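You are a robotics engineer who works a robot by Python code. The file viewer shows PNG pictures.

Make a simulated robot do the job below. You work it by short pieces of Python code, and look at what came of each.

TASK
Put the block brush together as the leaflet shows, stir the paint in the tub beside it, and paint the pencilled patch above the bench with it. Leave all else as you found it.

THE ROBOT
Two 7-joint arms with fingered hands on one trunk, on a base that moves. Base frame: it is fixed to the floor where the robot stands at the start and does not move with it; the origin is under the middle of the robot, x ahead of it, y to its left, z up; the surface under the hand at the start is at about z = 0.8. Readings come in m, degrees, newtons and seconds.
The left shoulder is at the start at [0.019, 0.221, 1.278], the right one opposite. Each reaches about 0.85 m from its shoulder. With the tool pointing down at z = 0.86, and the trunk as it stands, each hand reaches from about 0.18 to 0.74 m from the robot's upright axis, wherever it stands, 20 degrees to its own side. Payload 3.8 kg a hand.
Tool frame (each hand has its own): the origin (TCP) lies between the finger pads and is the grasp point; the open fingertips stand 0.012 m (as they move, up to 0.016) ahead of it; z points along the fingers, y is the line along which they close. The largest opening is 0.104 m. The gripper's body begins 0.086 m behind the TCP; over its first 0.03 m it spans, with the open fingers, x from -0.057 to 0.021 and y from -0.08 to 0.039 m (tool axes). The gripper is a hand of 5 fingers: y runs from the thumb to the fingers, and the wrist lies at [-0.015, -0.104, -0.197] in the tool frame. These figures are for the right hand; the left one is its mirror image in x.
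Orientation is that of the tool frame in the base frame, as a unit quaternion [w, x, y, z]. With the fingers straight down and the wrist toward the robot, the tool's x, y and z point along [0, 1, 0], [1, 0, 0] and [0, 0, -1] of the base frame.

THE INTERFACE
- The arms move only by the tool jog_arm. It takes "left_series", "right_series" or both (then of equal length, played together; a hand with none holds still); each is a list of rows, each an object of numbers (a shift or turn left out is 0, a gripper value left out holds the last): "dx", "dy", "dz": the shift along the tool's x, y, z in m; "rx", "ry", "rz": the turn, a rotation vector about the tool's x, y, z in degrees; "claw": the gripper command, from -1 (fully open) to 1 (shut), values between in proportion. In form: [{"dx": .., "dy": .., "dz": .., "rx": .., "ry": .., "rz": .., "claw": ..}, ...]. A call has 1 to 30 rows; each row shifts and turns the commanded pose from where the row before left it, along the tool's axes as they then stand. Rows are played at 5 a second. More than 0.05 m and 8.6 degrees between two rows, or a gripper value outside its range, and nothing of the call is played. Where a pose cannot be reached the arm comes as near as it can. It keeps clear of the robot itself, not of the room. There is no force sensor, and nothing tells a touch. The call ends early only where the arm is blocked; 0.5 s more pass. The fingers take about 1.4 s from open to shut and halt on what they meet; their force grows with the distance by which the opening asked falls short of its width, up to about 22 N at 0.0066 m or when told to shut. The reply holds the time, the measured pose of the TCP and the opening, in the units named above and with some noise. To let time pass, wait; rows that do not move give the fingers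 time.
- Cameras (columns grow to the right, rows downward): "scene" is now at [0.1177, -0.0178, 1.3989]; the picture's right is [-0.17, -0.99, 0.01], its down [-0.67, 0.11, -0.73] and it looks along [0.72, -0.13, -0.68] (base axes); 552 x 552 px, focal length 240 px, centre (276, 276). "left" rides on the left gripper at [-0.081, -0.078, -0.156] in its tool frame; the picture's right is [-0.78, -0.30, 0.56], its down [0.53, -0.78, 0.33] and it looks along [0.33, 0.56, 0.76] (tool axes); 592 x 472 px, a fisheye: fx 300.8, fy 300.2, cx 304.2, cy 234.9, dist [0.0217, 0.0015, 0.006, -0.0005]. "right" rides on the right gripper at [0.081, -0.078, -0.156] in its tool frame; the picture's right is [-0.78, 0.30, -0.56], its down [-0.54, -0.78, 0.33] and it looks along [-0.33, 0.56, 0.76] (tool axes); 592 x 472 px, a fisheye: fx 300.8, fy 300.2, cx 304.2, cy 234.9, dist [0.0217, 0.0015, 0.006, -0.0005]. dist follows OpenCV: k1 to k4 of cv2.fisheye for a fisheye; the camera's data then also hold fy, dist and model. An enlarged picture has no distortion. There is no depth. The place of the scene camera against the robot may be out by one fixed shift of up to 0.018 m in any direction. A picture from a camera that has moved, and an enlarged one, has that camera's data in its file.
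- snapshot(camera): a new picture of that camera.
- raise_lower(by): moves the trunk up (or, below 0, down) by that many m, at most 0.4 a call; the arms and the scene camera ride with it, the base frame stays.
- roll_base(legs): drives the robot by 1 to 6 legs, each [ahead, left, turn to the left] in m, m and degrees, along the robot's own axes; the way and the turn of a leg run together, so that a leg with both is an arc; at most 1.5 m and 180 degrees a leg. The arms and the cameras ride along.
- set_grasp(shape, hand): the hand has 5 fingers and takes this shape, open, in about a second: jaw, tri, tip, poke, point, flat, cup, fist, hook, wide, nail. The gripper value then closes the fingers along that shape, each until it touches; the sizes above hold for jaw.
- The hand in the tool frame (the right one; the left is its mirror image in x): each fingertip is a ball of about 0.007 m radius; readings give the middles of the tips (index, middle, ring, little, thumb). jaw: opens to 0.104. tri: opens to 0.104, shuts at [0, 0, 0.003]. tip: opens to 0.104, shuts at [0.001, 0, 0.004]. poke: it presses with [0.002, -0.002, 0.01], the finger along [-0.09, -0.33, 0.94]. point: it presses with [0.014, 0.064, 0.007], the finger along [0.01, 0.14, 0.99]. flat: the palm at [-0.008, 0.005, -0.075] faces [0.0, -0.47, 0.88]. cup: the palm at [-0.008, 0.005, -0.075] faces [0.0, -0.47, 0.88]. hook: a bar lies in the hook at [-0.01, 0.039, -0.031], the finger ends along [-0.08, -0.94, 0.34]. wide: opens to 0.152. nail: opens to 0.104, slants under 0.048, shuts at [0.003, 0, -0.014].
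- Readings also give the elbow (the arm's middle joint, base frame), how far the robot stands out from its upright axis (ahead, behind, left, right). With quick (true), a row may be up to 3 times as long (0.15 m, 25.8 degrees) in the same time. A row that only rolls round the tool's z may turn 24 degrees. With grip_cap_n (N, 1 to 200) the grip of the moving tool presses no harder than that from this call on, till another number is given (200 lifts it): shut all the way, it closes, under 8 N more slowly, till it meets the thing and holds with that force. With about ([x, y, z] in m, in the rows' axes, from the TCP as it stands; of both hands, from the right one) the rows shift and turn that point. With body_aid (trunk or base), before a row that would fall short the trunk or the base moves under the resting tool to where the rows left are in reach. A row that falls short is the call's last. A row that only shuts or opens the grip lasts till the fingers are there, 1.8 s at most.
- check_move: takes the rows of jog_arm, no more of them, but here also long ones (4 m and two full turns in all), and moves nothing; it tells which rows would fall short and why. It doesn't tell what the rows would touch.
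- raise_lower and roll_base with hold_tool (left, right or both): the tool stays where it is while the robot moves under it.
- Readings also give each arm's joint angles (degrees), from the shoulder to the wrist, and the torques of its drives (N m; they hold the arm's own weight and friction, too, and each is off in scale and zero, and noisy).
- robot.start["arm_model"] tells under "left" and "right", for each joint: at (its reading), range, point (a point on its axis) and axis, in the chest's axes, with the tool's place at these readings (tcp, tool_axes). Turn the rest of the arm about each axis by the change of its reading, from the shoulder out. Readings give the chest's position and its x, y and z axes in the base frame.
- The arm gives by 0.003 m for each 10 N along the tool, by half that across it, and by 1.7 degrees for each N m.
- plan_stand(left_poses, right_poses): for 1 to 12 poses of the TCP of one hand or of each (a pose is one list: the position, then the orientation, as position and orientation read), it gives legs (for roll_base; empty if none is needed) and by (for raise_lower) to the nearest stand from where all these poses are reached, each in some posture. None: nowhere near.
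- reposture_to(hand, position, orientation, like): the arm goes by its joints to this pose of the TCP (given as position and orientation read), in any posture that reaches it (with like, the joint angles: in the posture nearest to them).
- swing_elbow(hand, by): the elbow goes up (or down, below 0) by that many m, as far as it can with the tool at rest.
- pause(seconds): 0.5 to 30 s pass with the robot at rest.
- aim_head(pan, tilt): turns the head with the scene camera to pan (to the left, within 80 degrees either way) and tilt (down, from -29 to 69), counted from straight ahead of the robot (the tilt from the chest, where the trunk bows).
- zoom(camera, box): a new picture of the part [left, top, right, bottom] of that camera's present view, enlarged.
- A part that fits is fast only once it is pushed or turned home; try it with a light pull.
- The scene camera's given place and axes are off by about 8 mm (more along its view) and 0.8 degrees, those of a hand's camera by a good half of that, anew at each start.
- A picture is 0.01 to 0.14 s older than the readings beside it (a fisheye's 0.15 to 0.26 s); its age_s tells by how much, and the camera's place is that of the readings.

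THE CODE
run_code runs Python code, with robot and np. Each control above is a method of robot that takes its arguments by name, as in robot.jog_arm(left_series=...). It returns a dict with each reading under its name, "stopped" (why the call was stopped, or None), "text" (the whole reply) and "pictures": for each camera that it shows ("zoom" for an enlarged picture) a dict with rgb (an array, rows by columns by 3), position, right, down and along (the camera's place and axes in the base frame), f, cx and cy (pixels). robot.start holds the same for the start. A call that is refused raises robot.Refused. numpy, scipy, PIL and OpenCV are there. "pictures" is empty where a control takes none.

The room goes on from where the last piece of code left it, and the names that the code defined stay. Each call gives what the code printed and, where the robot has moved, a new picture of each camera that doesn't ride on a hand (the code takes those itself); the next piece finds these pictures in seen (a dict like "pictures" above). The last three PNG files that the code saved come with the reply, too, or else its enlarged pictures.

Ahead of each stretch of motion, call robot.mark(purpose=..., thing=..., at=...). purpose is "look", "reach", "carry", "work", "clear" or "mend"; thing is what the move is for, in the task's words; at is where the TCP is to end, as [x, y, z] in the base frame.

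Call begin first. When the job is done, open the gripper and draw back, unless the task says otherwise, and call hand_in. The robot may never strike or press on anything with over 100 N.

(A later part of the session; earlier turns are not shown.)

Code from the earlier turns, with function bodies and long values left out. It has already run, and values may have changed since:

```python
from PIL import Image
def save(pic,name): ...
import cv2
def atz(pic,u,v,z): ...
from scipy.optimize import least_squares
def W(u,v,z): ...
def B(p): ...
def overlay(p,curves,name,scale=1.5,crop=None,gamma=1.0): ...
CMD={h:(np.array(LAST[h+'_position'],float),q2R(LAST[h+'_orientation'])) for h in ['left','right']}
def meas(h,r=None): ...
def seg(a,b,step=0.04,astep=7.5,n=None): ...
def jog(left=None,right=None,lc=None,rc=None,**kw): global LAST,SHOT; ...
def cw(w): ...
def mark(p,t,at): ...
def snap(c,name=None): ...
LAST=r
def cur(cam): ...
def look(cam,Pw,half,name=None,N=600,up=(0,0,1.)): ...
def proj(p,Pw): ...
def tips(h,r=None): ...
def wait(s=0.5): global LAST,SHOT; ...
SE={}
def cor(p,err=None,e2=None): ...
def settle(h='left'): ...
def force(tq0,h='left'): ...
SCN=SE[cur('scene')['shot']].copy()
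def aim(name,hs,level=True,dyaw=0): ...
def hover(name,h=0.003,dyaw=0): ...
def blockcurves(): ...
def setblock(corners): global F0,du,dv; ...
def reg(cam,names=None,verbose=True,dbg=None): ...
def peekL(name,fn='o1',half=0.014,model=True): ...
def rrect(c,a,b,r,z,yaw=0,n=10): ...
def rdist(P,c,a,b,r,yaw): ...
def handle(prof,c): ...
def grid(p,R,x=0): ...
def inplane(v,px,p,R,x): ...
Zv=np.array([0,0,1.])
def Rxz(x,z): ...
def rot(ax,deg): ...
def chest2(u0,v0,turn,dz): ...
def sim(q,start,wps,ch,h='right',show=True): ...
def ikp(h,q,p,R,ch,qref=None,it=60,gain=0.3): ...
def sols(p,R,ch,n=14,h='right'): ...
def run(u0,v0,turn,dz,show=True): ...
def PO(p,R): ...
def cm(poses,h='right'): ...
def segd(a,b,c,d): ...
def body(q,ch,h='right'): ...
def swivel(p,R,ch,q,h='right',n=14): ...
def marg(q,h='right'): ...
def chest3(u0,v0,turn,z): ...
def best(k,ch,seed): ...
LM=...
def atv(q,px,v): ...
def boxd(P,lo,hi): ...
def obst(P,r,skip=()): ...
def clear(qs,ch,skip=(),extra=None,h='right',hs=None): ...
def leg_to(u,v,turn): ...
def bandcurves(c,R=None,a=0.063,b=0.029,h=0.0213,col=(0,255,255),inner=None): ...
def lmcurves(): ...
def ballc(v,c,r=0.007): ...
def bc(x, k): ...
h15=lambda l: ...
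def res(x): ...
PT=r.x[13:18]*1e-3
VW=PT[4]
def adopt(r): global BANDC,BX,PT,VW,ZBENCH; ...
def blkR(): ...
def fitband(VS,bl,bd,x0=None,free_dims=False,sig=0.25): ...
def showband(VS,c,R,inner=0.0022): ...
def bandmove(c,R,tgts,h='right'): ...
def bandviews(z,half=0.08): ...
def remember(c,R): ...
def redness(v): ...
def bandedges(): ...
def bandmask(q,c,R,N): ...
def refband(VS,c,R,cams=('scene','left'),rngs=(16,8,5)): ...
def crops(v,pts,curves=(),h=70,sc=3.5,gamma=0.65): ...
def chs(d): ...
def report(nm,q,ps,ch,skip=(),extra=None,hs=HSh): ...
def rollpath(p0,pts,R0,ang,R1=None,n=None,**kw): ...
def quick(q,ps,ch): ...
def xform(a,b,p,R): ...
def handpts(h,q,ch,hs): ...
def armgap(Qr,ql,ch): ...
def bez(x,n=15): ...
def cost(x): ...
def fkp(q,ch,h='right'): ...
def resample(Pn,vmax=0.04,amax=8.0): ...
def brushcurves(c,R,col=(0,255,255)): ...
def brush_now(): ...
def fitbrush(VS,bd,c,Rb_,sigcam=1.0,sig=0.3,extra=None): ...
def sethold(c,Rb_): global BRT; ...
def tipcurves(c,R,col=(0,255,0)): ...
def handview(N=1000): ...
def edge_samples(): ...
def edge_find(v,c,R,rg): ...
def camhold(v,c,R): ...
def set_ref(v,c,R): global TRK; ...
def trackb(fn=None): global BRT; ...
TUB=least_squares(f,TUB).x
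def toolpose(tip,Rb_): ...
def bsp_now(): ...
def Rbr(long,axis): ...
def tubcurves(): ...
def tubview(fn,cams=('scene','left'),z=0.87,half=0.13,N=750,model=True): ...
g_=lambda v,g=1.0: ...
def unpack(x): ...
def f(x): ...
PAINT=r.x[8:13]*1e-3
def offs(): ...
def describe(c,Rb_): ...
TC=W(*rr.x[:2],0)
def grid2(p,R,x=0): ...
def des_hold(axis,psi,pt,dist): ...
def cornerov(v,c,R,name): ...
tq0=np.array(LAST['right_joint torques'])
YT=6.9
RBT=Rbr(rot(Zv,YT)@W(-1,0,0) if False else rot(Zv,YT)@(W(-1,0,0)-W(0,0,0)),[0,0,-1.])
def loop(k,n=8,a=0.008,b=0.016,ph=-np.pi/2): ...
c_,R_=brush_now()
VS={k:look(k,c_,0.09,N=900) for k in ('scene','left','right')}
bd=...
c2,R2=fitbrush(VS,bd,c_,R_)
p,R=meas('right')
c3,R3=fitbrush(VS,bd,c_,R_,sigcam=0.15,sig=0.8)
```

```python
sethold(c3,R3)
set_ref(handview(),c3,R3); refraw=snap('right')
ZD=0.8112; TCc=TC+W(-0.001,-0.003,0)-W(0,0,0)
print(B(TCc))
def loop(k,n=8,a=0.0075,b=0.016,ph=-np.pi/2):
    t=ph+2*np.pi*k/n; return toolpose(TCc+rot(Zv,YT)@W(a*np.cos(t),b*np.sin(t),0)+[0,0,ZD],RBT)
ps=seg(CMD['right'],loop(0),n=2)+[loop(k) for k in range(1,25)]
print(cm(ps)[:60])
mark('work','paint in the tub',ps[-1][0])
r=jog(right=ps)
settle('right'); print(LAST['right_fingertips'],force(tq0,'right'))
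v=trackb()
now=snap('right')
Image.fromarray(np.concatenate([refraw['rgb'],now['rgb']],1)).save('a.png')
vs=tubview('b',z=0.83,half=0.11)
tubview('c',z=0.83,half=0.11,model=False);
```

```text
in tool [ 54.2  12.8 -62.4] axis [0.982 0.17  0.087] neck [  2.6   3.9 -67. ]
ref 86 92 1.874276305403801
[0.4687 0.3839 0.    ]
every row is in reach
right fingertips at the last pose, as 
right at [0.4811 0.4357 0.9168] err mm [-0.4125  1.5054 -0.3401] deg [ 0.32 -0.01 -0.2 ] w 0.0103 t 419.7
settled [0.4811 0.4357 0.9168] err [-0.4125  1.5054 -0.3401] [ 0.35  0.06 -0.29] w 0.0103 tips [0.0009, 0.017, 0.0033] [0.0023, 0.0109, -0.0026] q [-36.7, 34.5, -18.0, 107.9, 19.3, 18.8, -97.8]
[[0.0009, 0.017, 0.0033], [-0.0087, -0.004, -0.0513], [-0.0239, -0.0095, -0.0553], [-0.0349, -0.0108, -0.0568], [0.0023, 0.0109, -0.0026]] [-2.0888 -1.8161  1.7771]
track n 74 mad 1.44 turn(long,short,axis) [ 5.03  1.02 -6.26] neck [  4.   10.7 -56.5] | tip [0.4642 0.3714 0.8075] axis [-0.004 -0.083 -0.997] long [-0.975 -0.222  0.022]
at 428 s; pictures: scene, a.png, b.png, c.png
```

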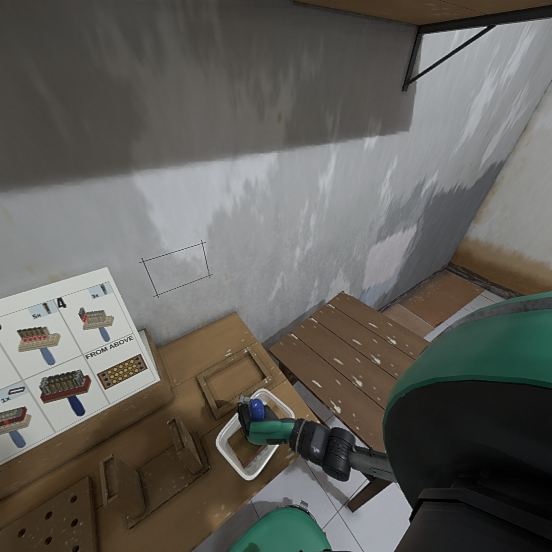

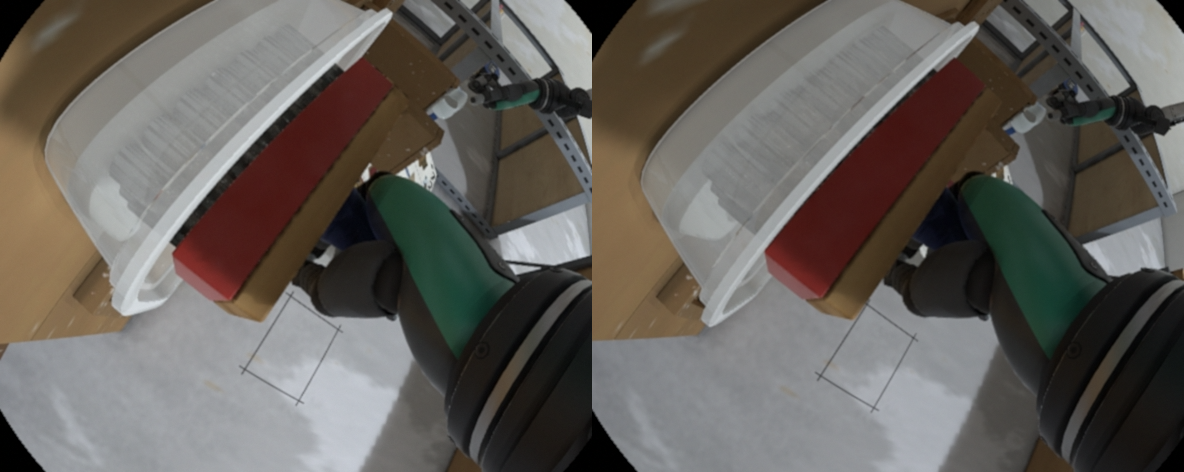

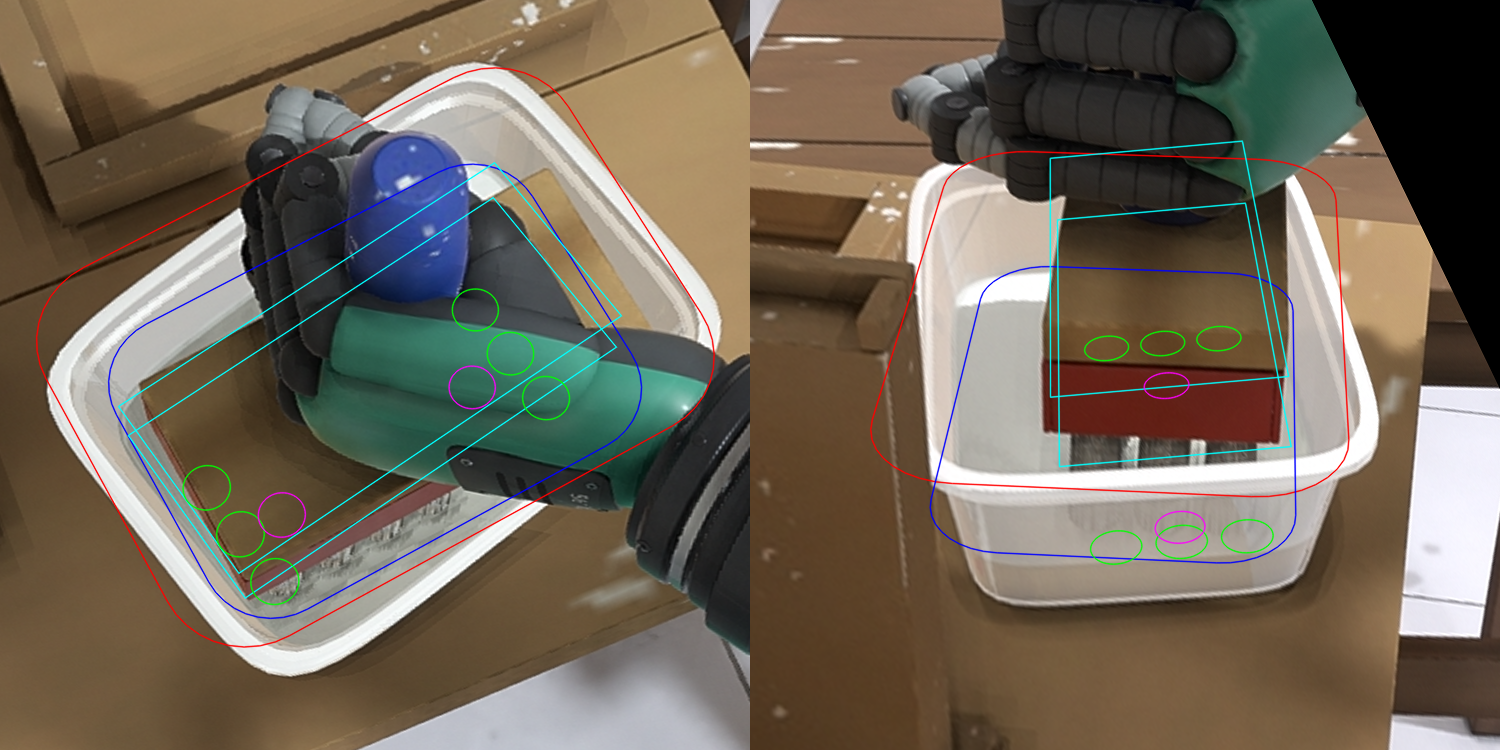

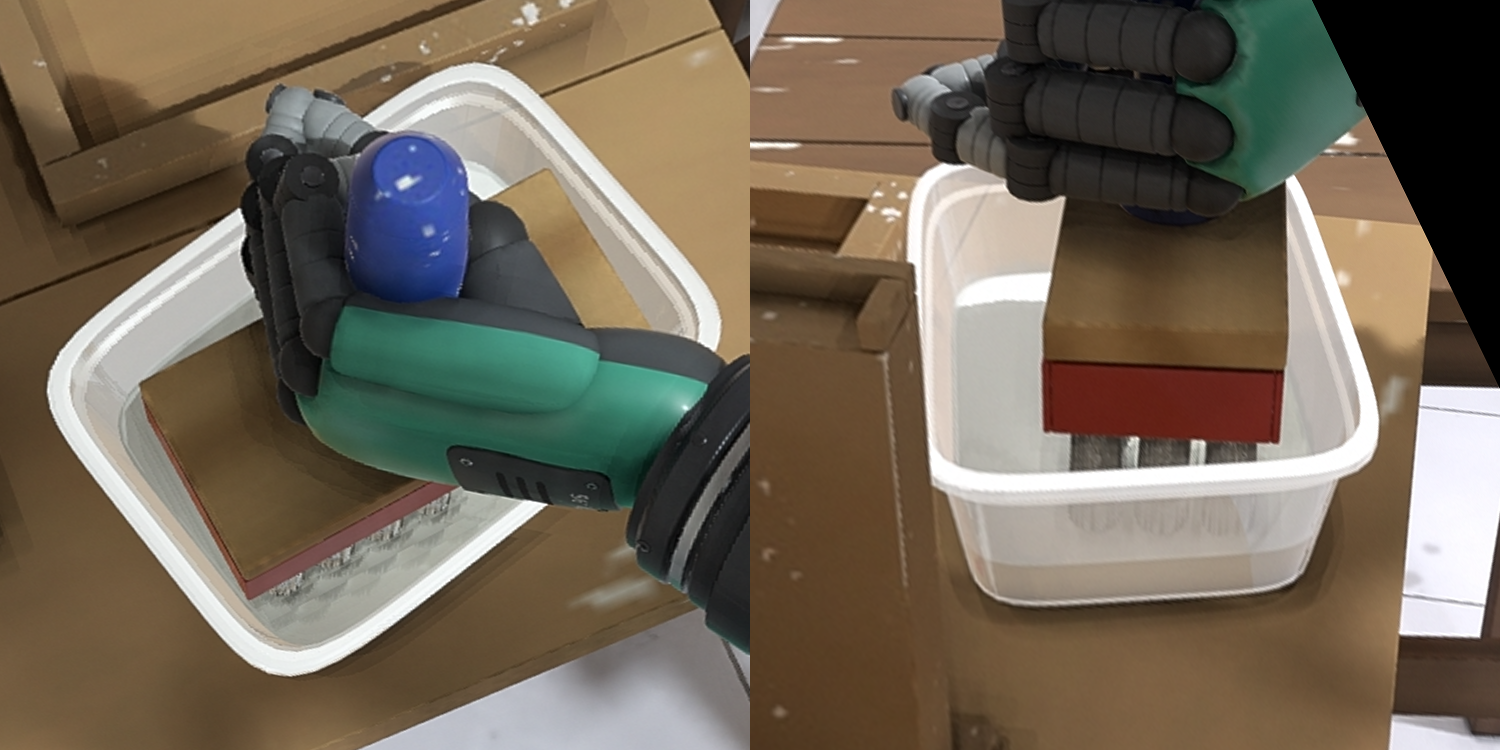

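```python
BRT=(np.array([0.0542,0.0128,-0.0624]),R.T@R3); BRT_P=BRT
print(BRT)
SE[cur('scene')['shot']]=SCN.copy()
VT={k:look(k,TC+[0,0,0.84],0.115,N=900) for k in ('scene','left','right')}
for k,n in zip(VT,'abc'): save(VT[k],n+'.png')
```

```text
(array([ 0.0542,  0.0128, -0.0624]), array([[-0.1461, -0.1226,  0.9816],
       [ 0.9621,  0.2132,  0.1698],
       [-0.2301,  0.9693,  0.0868]]))
at 431 s; pictures: a.png, b.png, c.png
```

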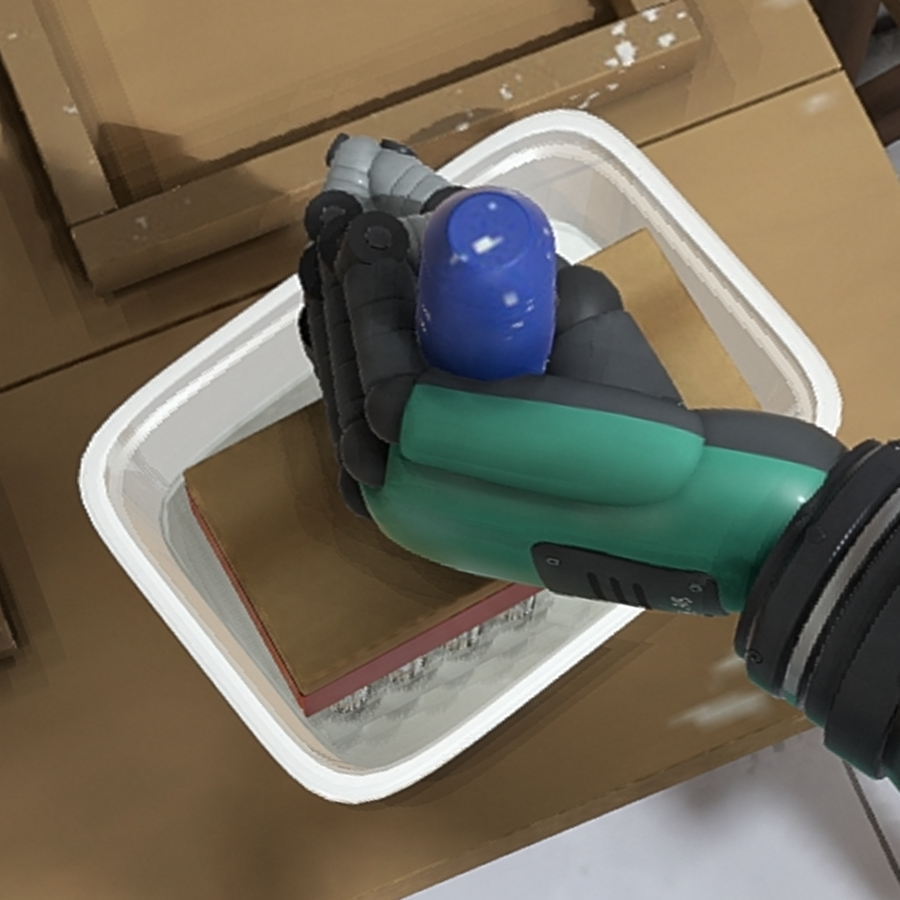

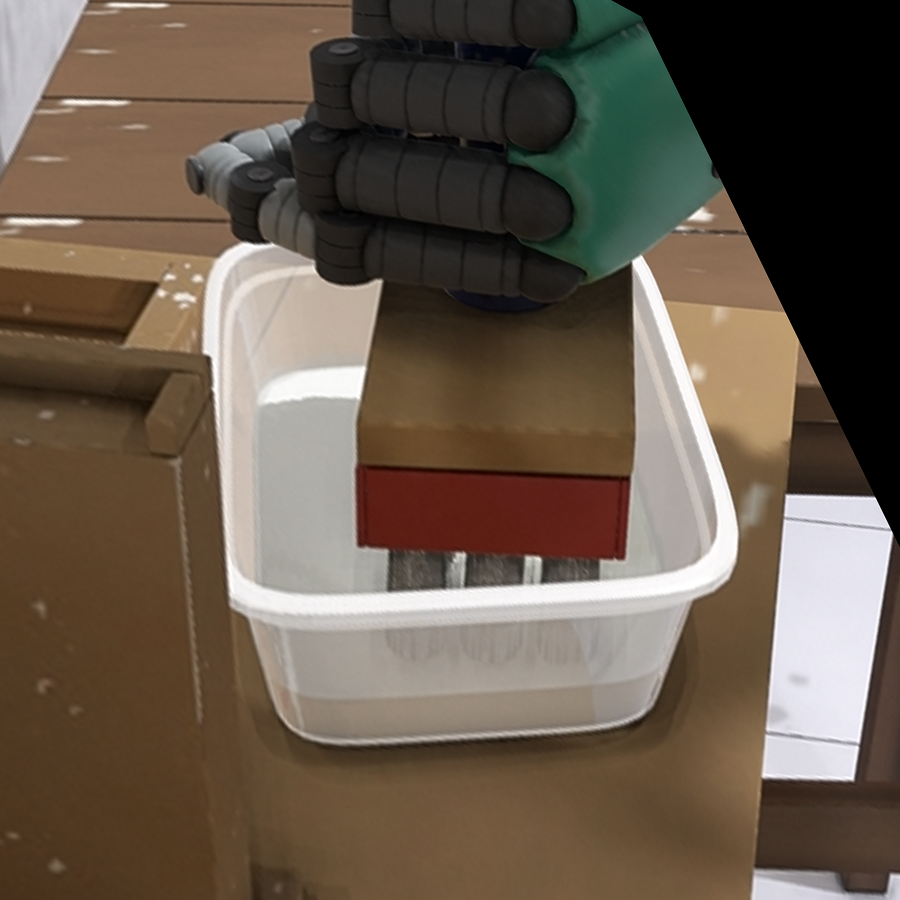

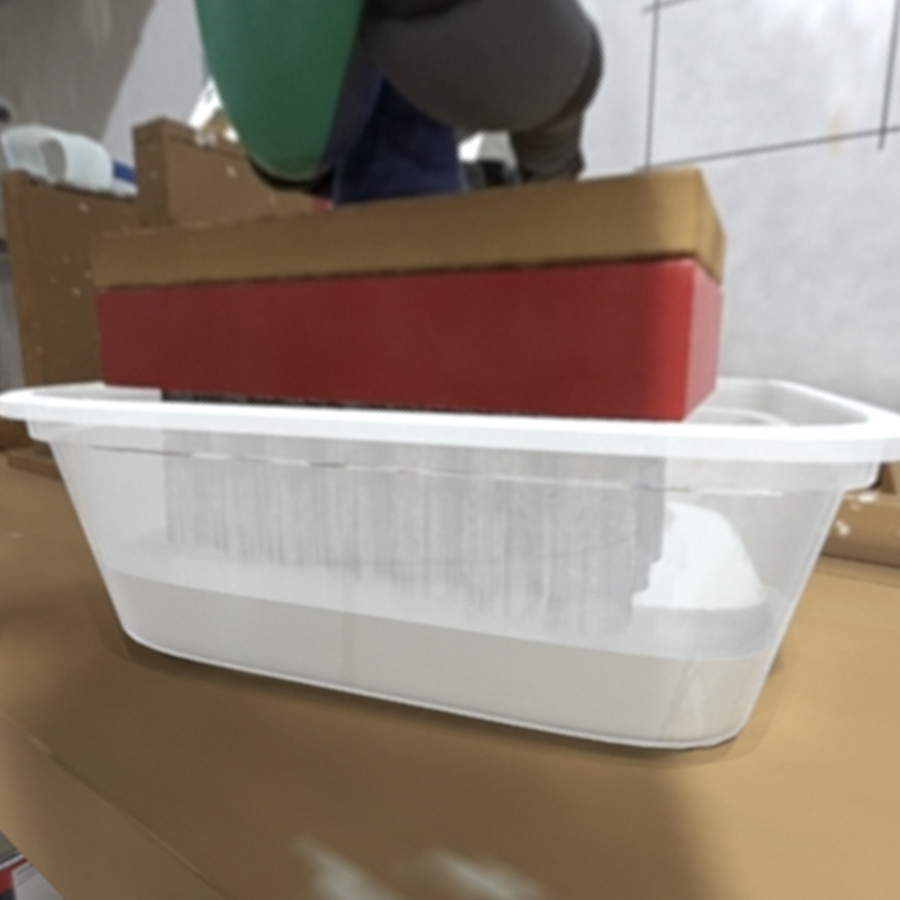

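```python
def fittub(v,pts,x0=None,free=False):
    P=np.array([atz(v,a,b,0.8555) for a,b in pts])
    x0=[TUB[0],TUB[1],TUB[6]] if x0 is None else x0
    if free: r=least_squares(lambda x: rdist(P,x[:2],x[3],x[4],x[5],x[2])*1e3,list(x0)+list(TUB[2:5]))
    else: r=least_squares(lambda x: rdist(P,x[:2],*TUB[2:5],x[2])*1e3,x0)
    print(r.x.round(4),'yaw %.1f'%np.degrees(r.x[2]),'res',r.fun.round(1)); return r.x
pts=[(80,485),(100,438),(160,378),(230,325),(297,277),(440,170),(500,130),(565,110),(610,125),(680,200),(760,295),(830,378),(842,410),(640,610),(560,672),(470,738),(400,788),(350,802),(305,785),(230,700),(150,602),(90,525)]
x=fittub(VT['scene'],pts); xf=fittub(VT['scene'],pts,free=True)
# bottom outline, from the right and left cameras
for cam,pp in (('right',[(125,633),(160,653),(300,687),(450,716),(600,741),(680,749),(725,741)]),('left',[(285,722),(320,741),(400,744),(500,739),(600,731),(640,719)])):
    P=np.array([atz(VT[cam],a,b,0.8015) for a,b in pp]); d=np.array([B(p)[:2] for p in P])-x[:2]; cs,sn=np.cos(x[2]),np.sin(x[2]); print(cam,(d@np.array([[cs,-sn],[sn,cs]])*1e3).round(1).tolist())
T2=TUB.copy(); T2[[0,1,6]]=x
cv=[(rrect(T2[:2],*T2[2:6],T2[6]),(255,0,0)),(rrect(T2[:2],*PAINT[2:5],0.8215,T2[6]),(0,0,255))]
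c_,R_=brush_now()
for k,n in zip(VT,'abc'): overlay(VT[k],cv+brushcurves(c_,R_)[:2]+tipcurves(c_,R_),n,scale=1)
```

```text
[0.457  0.3717 0.264 ] yaw 15.1 res [-1.4 -3.6 -1.9 -1.2 -1.1  0.1 -0.5 -0.7 -1.4 -1.9 -2.5 -2.3 -1.4 -1.3 -1.2 -1.7 -2.1 -1.5 -2.2 -1.8 -0.9 -0.7]
[0.4568 0.372  0.2778 0.084  0.0599 0.0236] yaw 15.9 res [ 0.2 -1.7 -0.   0.3  0.1  0.6 -0.2  0.6  0.6  0.1 -1.1 -0.6  0.8  0.6  0.4 -0.5 -0.9  0.2 -0.2 -0.1  0.4  0.5]
right [[-39.5, -38.1], [-26.2, -42.2], [6.6, -43.4], [34.6, -42.6], [58.6, -41.0], [70.2, -38.9], [76.9, -34.7]]
left [[-51.1, 62.0], [-58.3, 53.9], [-60.7, 35.5], [-60.9, 12.2], [-60.1, -11.3], [-56.7, -21.3]]
at 431 s; pictures: a.png, b.png, c.png
```

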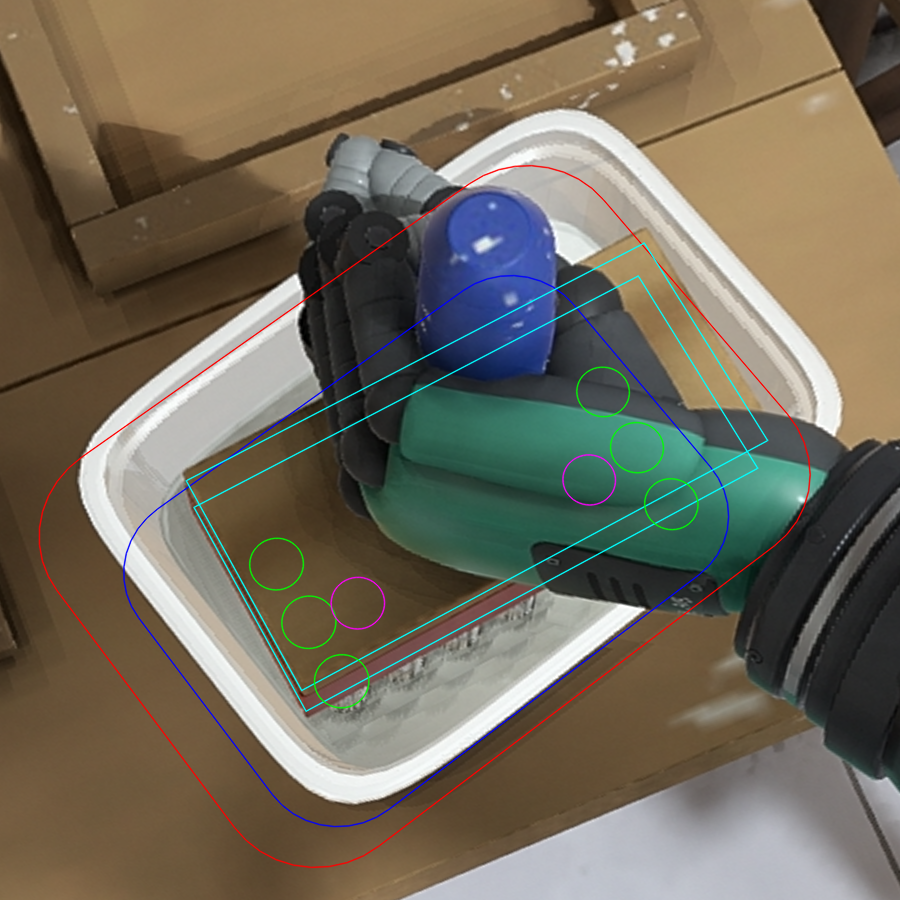

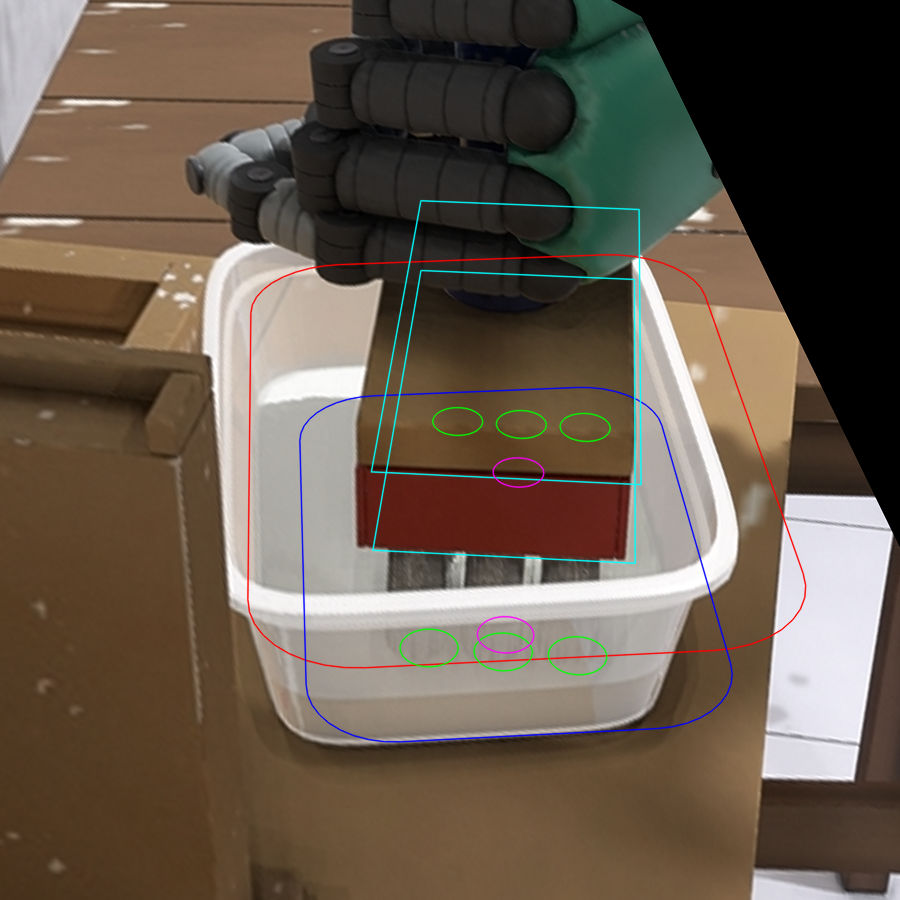

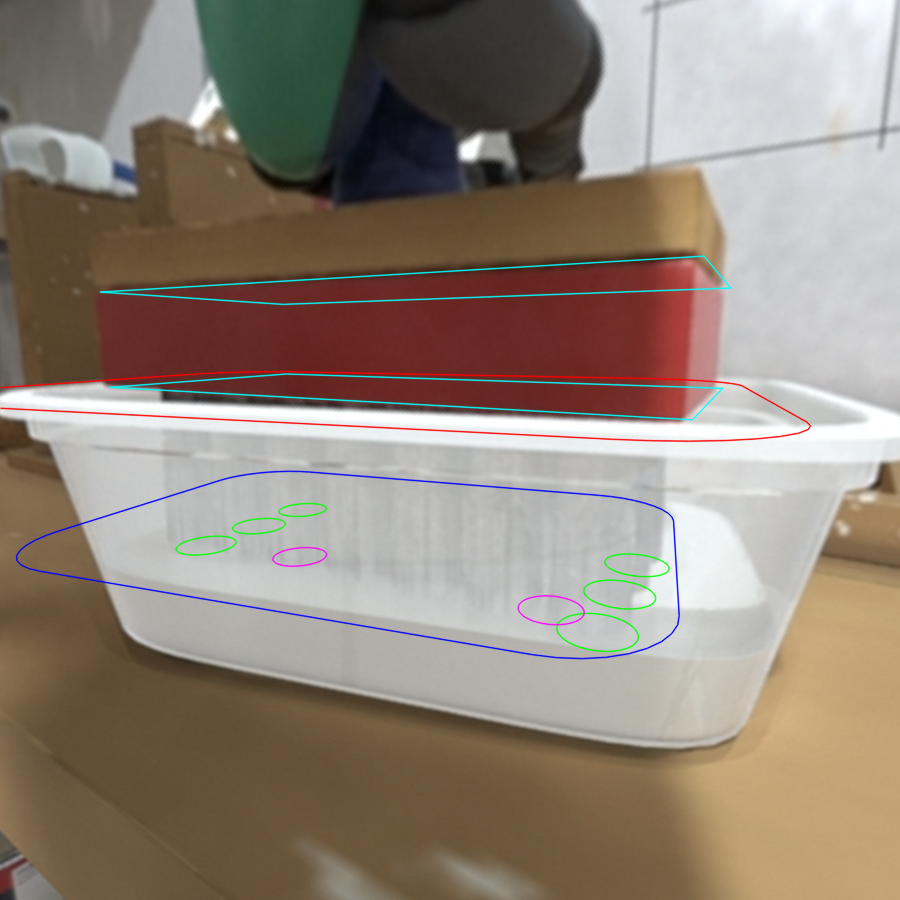

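```python
def fittub(v,pts,x0=None,free=False):
    P=np.array([atz(cor(v),a,b,0.8555) for a,b in pts])
    x0=[TUB[0],TUB[1],TUB[6]] if x0 is None else x0
    if free: r=least_squares(lambda x: rdist(P,x[:2],x[3],x[4],x[5],x[2])*1e3,list(x0)+list(TUB[2:5]))
    else: r=least_squares(lambda x: rdist(P,x[:2],*TUB[2:5],x[2])*1e3,x0)
    print(r.x.round(4),'yaw %.1f'%np.degrees(r.x[2]),'res',r.fun.round(1)); return r.x
x=fittub(VT['scene'],pts); xf=fittub(VT['scene'],pts,free=True)
def intub(P,x):
    d=np.array([B(p)[:2] for p in P])-x[:2]; cs,sn=np.cos(x[2]),np.sin(x[2]); return d@np.array([[cs,-sn],[sn,cs]])
for cam,pp in (('right',[(125,633),(160,653),(300,687),(450,716),(600,741),(680,749),(725,741)]),('left',[(285,722),(320,741),(400,744),(500,739),(600,731),(640,719)])):
    P=np.array([atz(cor(VT[cam]),a,b,0.8015) for a,b in pp]); print(cam,(intub(P,x)*1e3).round(1).tolist())
T2=TUB.copy(); T2[[0,1,6]]=x
cv=[(rrect(T2[:2],*T2[2:6],T2[6]),(255,0,0)),(rrect(T2[:2],*PAINT[2:5],0.8215,T2[6]),(0,0,255))]
c_,R_=brush_now()
for k,n in zip(VT,'abc'): overlay(VT[k],cv+brushcurves(c_,R_)[:2]+tipcurves(c_,R_),n,scale=1)
# tufts' reach in the tub's frame during the loops, for the old and the new tub pose
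for nm,xx in (('old',np.array(TUB)[[0,1,6]]),('new',x)):
    ext=[]
    for k in range(8):
        p_,Rt=loop(k); cc=p_+Rt@BRT[0]; RR=Rt@BRT[1]
        P=[cc+RR@[a*0.0492,b*0.0179,0.0495] for a in(-1,1) for b in(-1,1)]
        ext.append(rdist(P,xx[:2],0.069,0.048,0.02,xx[2]).max()+0.007)
    print(nm,(np.array(ext)*1e3).round(1))
```

```text
[0.4713 0.3827 0.2779] yaw 15.9 res [-0.3 -2.5 -0.9 -0.4 -0.5  0.3 -0.4  0.2 -0.1 -0.6 -1.5 -1.2  0.  -0.4 -0.4 -1.2 -1.5 -0.4 -0.9 -0.6  0.   0.2]
[0.4712 0.3829 0.2838 0.0851 0.0607 0.0239] yaw 16.3 res [ 0.2 -1.7 -0.1  0.3  0.1  0.7 -0.2  0.6  0.6  0.1 -1.1 -0.6  0.8  0.6  0.4 -0.5 -0.9  0.2 -0.2 -0.   0.4  0.5]
right [[-63.5, -41.2], [-49.0, -45.9], [-13.5, -47.7], [16.8, -47.3], [42.7, -45.8], [55.3, -43.8], [62.6, -39.3]]
left [[-56.8, 49.5], [-64.3, 41.3], [-67.0, 22.3], [-67.4, -1.7], [-66.8, -26.0], [-63.4, -36.3]]
old [-4.1 -7.2 -6.6 -8.8 -9.6 -6.1 -3.9 -5. ]
new [-1.7 -5.5 -5.4 -3.4  2.1 -1.5 -1.  -1.4]
at 431 s; pictures: a.png, b.png, c.png
```

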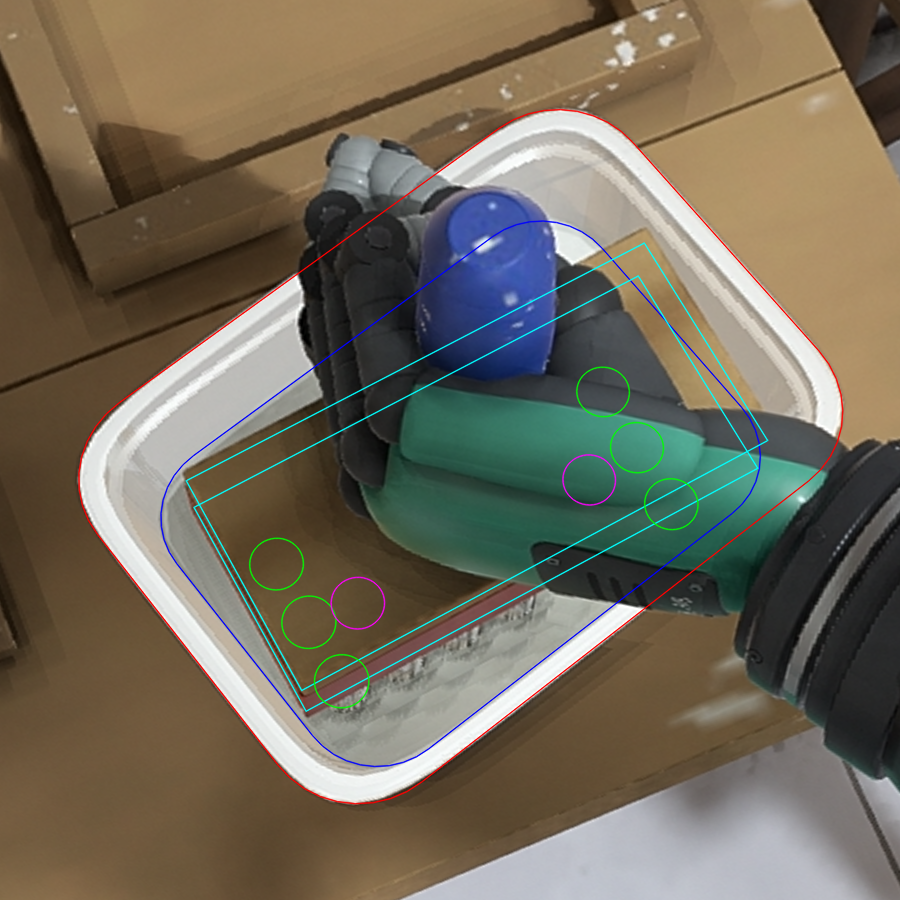

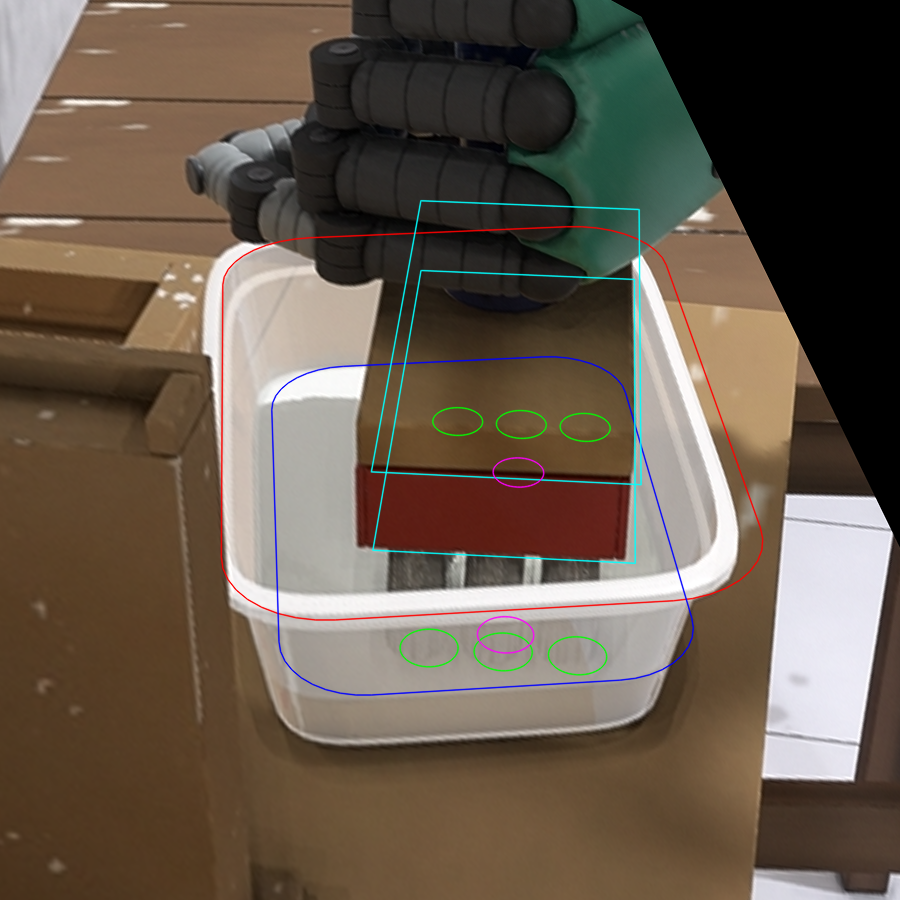

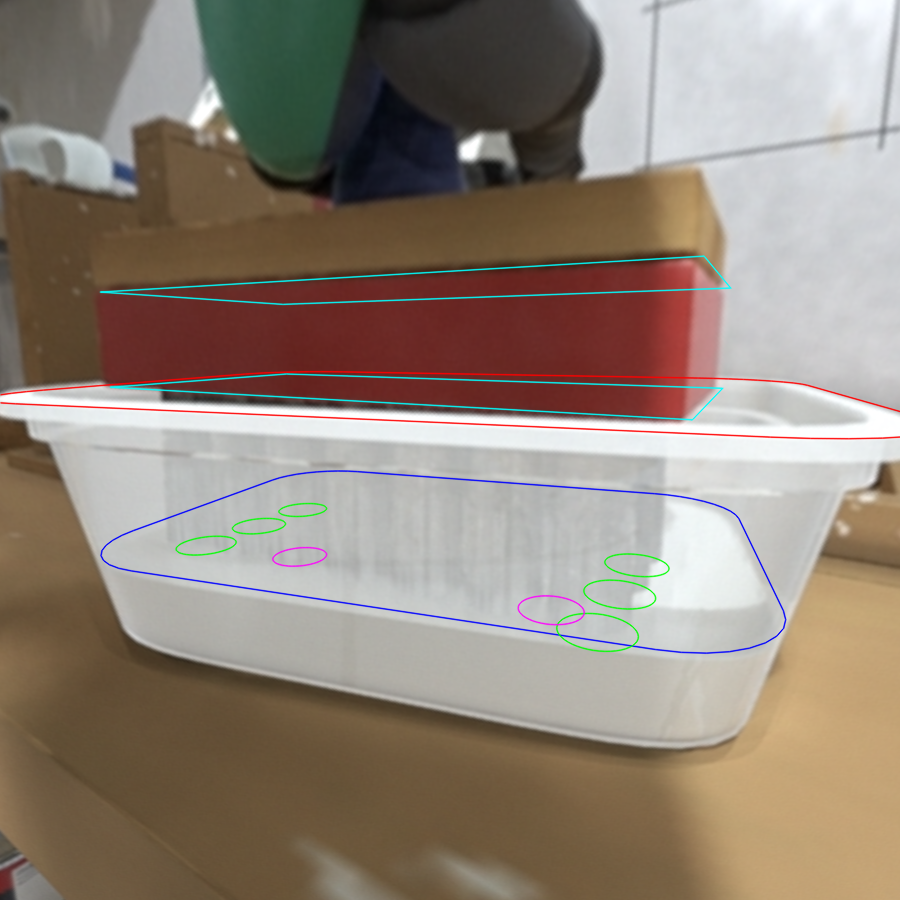

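```python
def settub(x):
    global TC
    TUB[[0,1,6]]=x; PAINT[:2]=x[:2]; TC=W(x[0],x[1],0)
settub(x)
def RBy(y): return Rbr(rot(Zv,y)@W(-1,0,0),[0,0,-1.])
print(W(0,0,0),B(RBy(7)[:,0]))
def loop2(k,yaw,n=8,a=0.0065,b=0.014,ph=-np.pi/2,z=0.8112):
    t=ph-2*np.pi*k/n; return toolpose(TC+rot(Zv,yaw)@W(a*np.cos(t),b*np.sin(t),0)+[0,0,z],RBy(yaw))
ps=[loop2(k,np.interp(k,[0,2,24],[7,10,6])) for k in range(1,25)]
mark('work','paint in the tub',ps[-1][0])
r=jog(right=ps)
settle('right'); print(LAST['right_fingertips'],force(tq0,'right'))
now=snap('right')
Image.fromarray(np.concatenate([refraw['rgb'],now['rgb']],1)).save('c.png')
SE[cur('scene')['shot']]=SCN.copy()
VT={k:look(k,TC+[0,0,0.84],0.115,N=900) for k in ('scene','left')}
for k,n in zip(VT,'ab'): overlay(VT[k],tubcurves()[:1],n,scale=1)
```

```text
[0. 0. 0.] [-0.9925 -0.1219  0.    ]
right at [0.4866 0.4352 0.9169] err mm [ 1.9242  0.3792 -0.265 ] deg [ 0.12 -0.07 -0.05] w 0.0103 t 437.1
settled [0.4867 0.4352 0.917 ] err [ 2.0541  0.4352 -0.165 ] [ 0.11 -0.15 -0.13] w 0.0103 tips [0.0009, 0.017, 0.0033] [0.0023, 0.0109, -0.0026] q [-37.2, 34.1, -17.3, 108.1, 19.9, 18.4, -98.4]
[[0.0009, 0.017, 0.0033], [-0.0087, -0.004, -0.0513], [-0.0232, -0.0106, -0.0562], [-0.0349, -0.0108, -0.0568], [0.0023, 0.0109, -0.0026]] [-2.2198 -1.9233  2.11  ]
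at 442 s; pictures: scene, c.png, a.png, b.png
```

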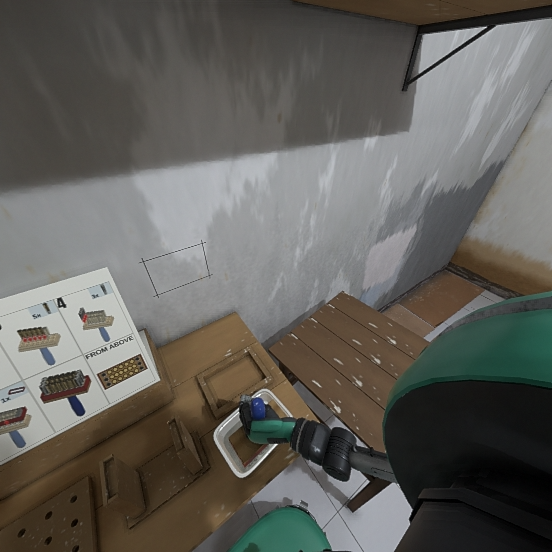

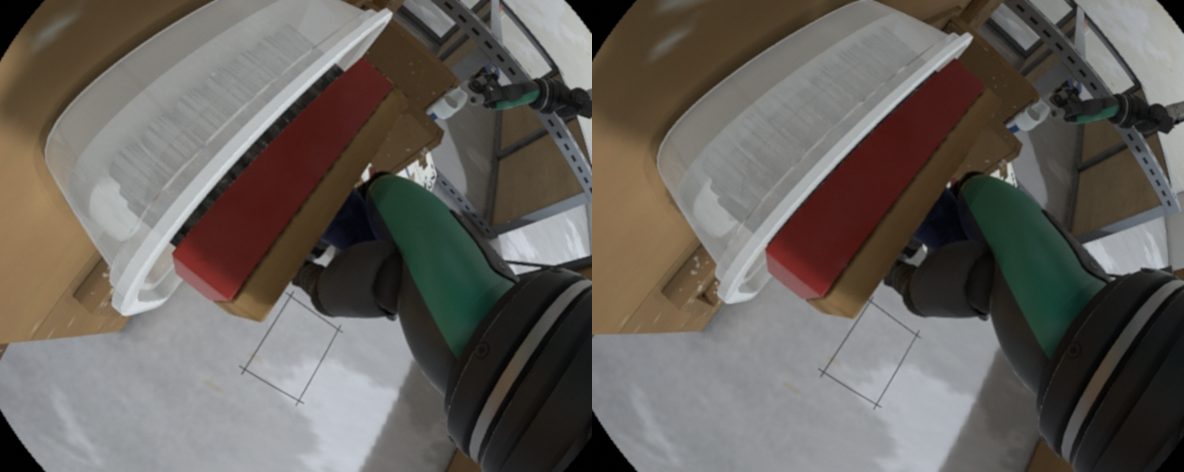

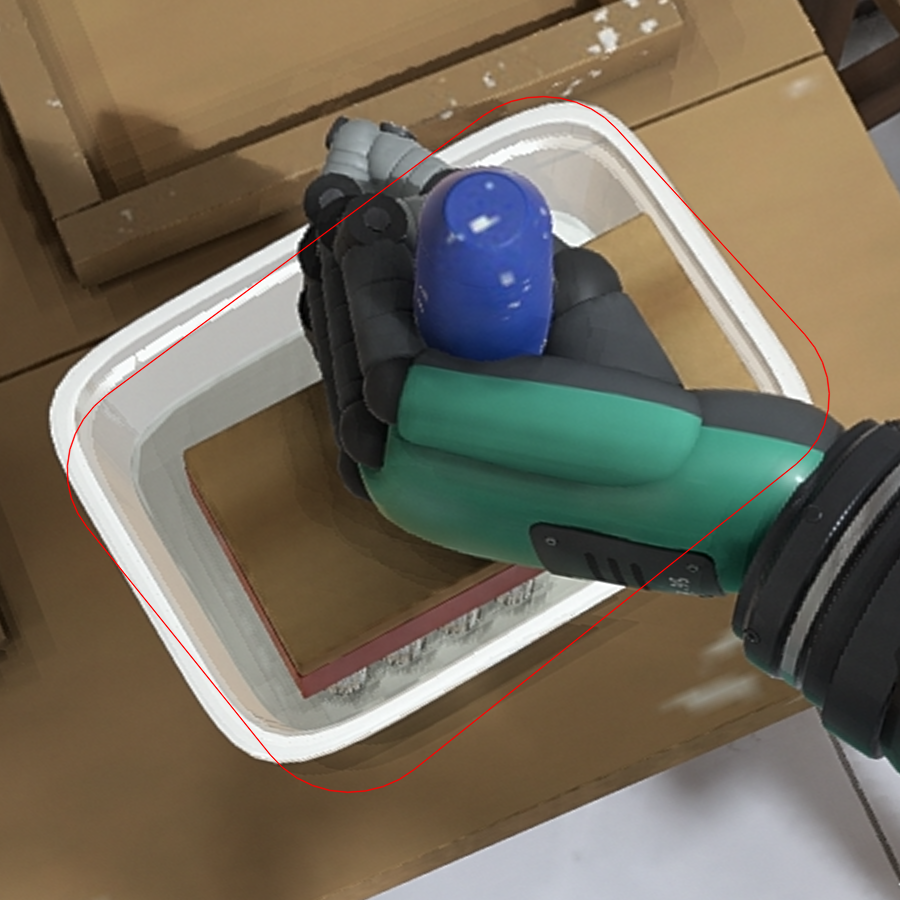

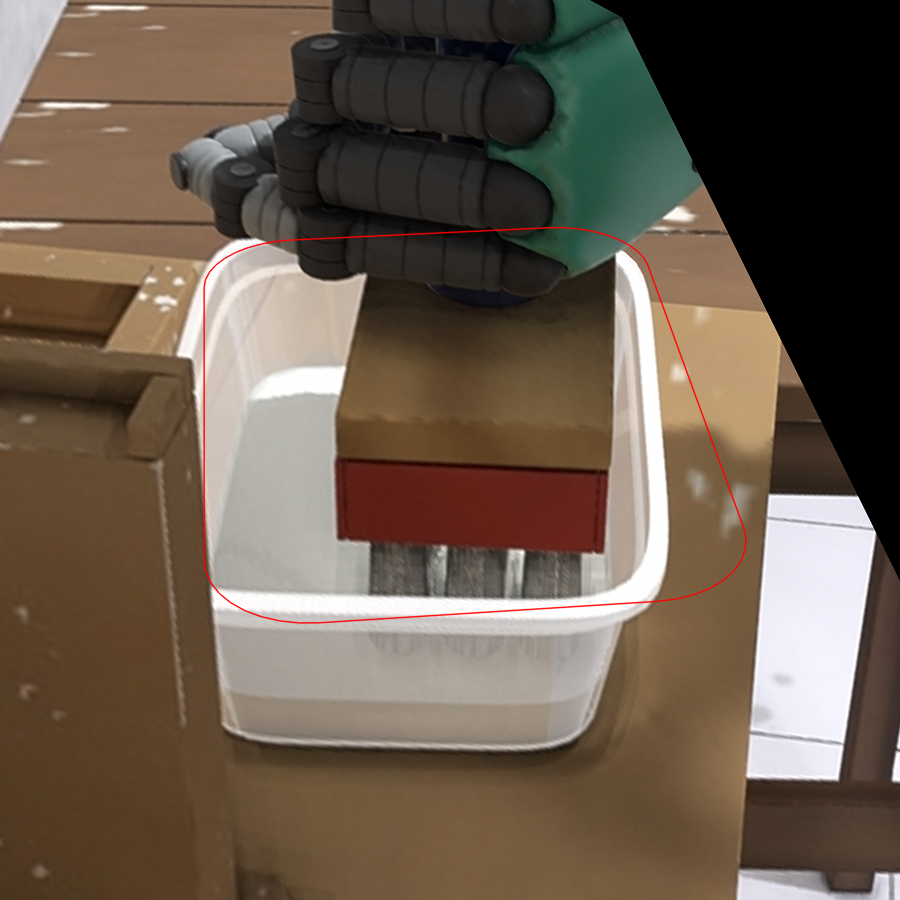

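```python
pts=[(51,425),(66,377),(130,328),(210,282),(295,231),(445,148),(510,114),(565,103),(615,122),(680,205),(750,305),(808,390),(622,587),(540,638),(440,695),(350,745),(285,762),(230,735),(175,655),(110,548),(62,465)]
x=fittub(VT['scene'],pts); settub(x)
print(LAST['left_fingertips'])
print(PT,VW,np.array([B(p) for p in LM['patch']]) if hasattr(LM['patch'],'__len__') else LM['patch'])
U0,U1,Z0,Z1=0.3897,0.5497,1.0087,1.1291; VWALL=0.7975
def wallview(cam='scene',n=1,res=0.0004,mu=0.05,mz=0.045):
    """the wall round the patch, seen square on; mean of n pictures"""
    us=np.arange(U0-mu,U1+mu,res); zs=np.arange(Z1+mz,Z0-mz,-res); uu,zz=np.meshgrid(us,zs)
    P=uu[...,None]*W(1,0,0)+VWALL*W(0,1,0)+zz[...,None]*np.array([0,0,1.]); acc=[]
    for i in range(n):
        if cam=='scene': SE[cur('scene')['shot']]=SCN.copy()
        v=look(cam,W((U0+U1)/2,VWALL,(Z0+Z1)/2),0.145,N=1000); q=cor(v)
        uv=proj(q,P.reshape(-1,3)).reshape(*uu.shape,2).astype(np.float32)
        acc.append(cv2.remap(v['rgb'],uv[...,0],uv[...,1],cv2.INTER_LINEAR).astype(np.float32))
    return np.mean(acc,0),us,zs
def drawpatch(im,us,zs,col=(255,0,0)):
    im=np.clip(im,0,255).astype(np.uint8).copy(); res=us[1]-us[0]
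    for u in (U0,U1):
        for z in (Z0,Z1): cv2.drawMarker(im,(int(round((u-us[0])/res)),int(round((zs[0]-z)/res))),col,cv2.MARKER_TILTED_CROSS,14,1)
    return im
import time; t0=time.time()
WREF,us,zs=wallview(n=6); print(time.time()-t0,WREF.shape)
Image.fromarray(drawpatch(WREF,us,zs)).save('a.png')
Image.fromarray(drawpatch((WREF-WREF.mean((0,1)))*4+128,us,zs)).save('b.png')
w2,_,_=wallview('right'); Image.fromarray(drawpatch(w2,us,zs)).save('c.png')
```

```text
[0.4685 0.387  0.1433] yaw 8.2 res [-0.4 -0.6 -0.6 -0.2  0.6  0.5 -0.1 -0.6 -1.1 -1.  -0.8 -0.4  0.   0.5 -0.1 -0.9 -0.6 -1.2 -0.6 -0.3 -0.6]
[[-0.0072, 0.0026, -0.0568], [0.011, -0.0025, -0.0683], [0.0266, -0.0041, -0.0701], [0.0453, -0.0024, -0.0579], [-0.0393, 0.0525, -0.0441]]
[0.3897 0.5497 1.0087 1.1291 0.7978] 0.7977977624700061 [[0.3897 0.7978 1.1291]
 [0.5497 0.7978 1.1291]
 [0.5497 0.7978 1.0087]
 [0.3897 0.7978 1.0087]]
17.52288842201233 (526, 650, 3)
at 448 s; pictures: a.png, b.png, c.png
```

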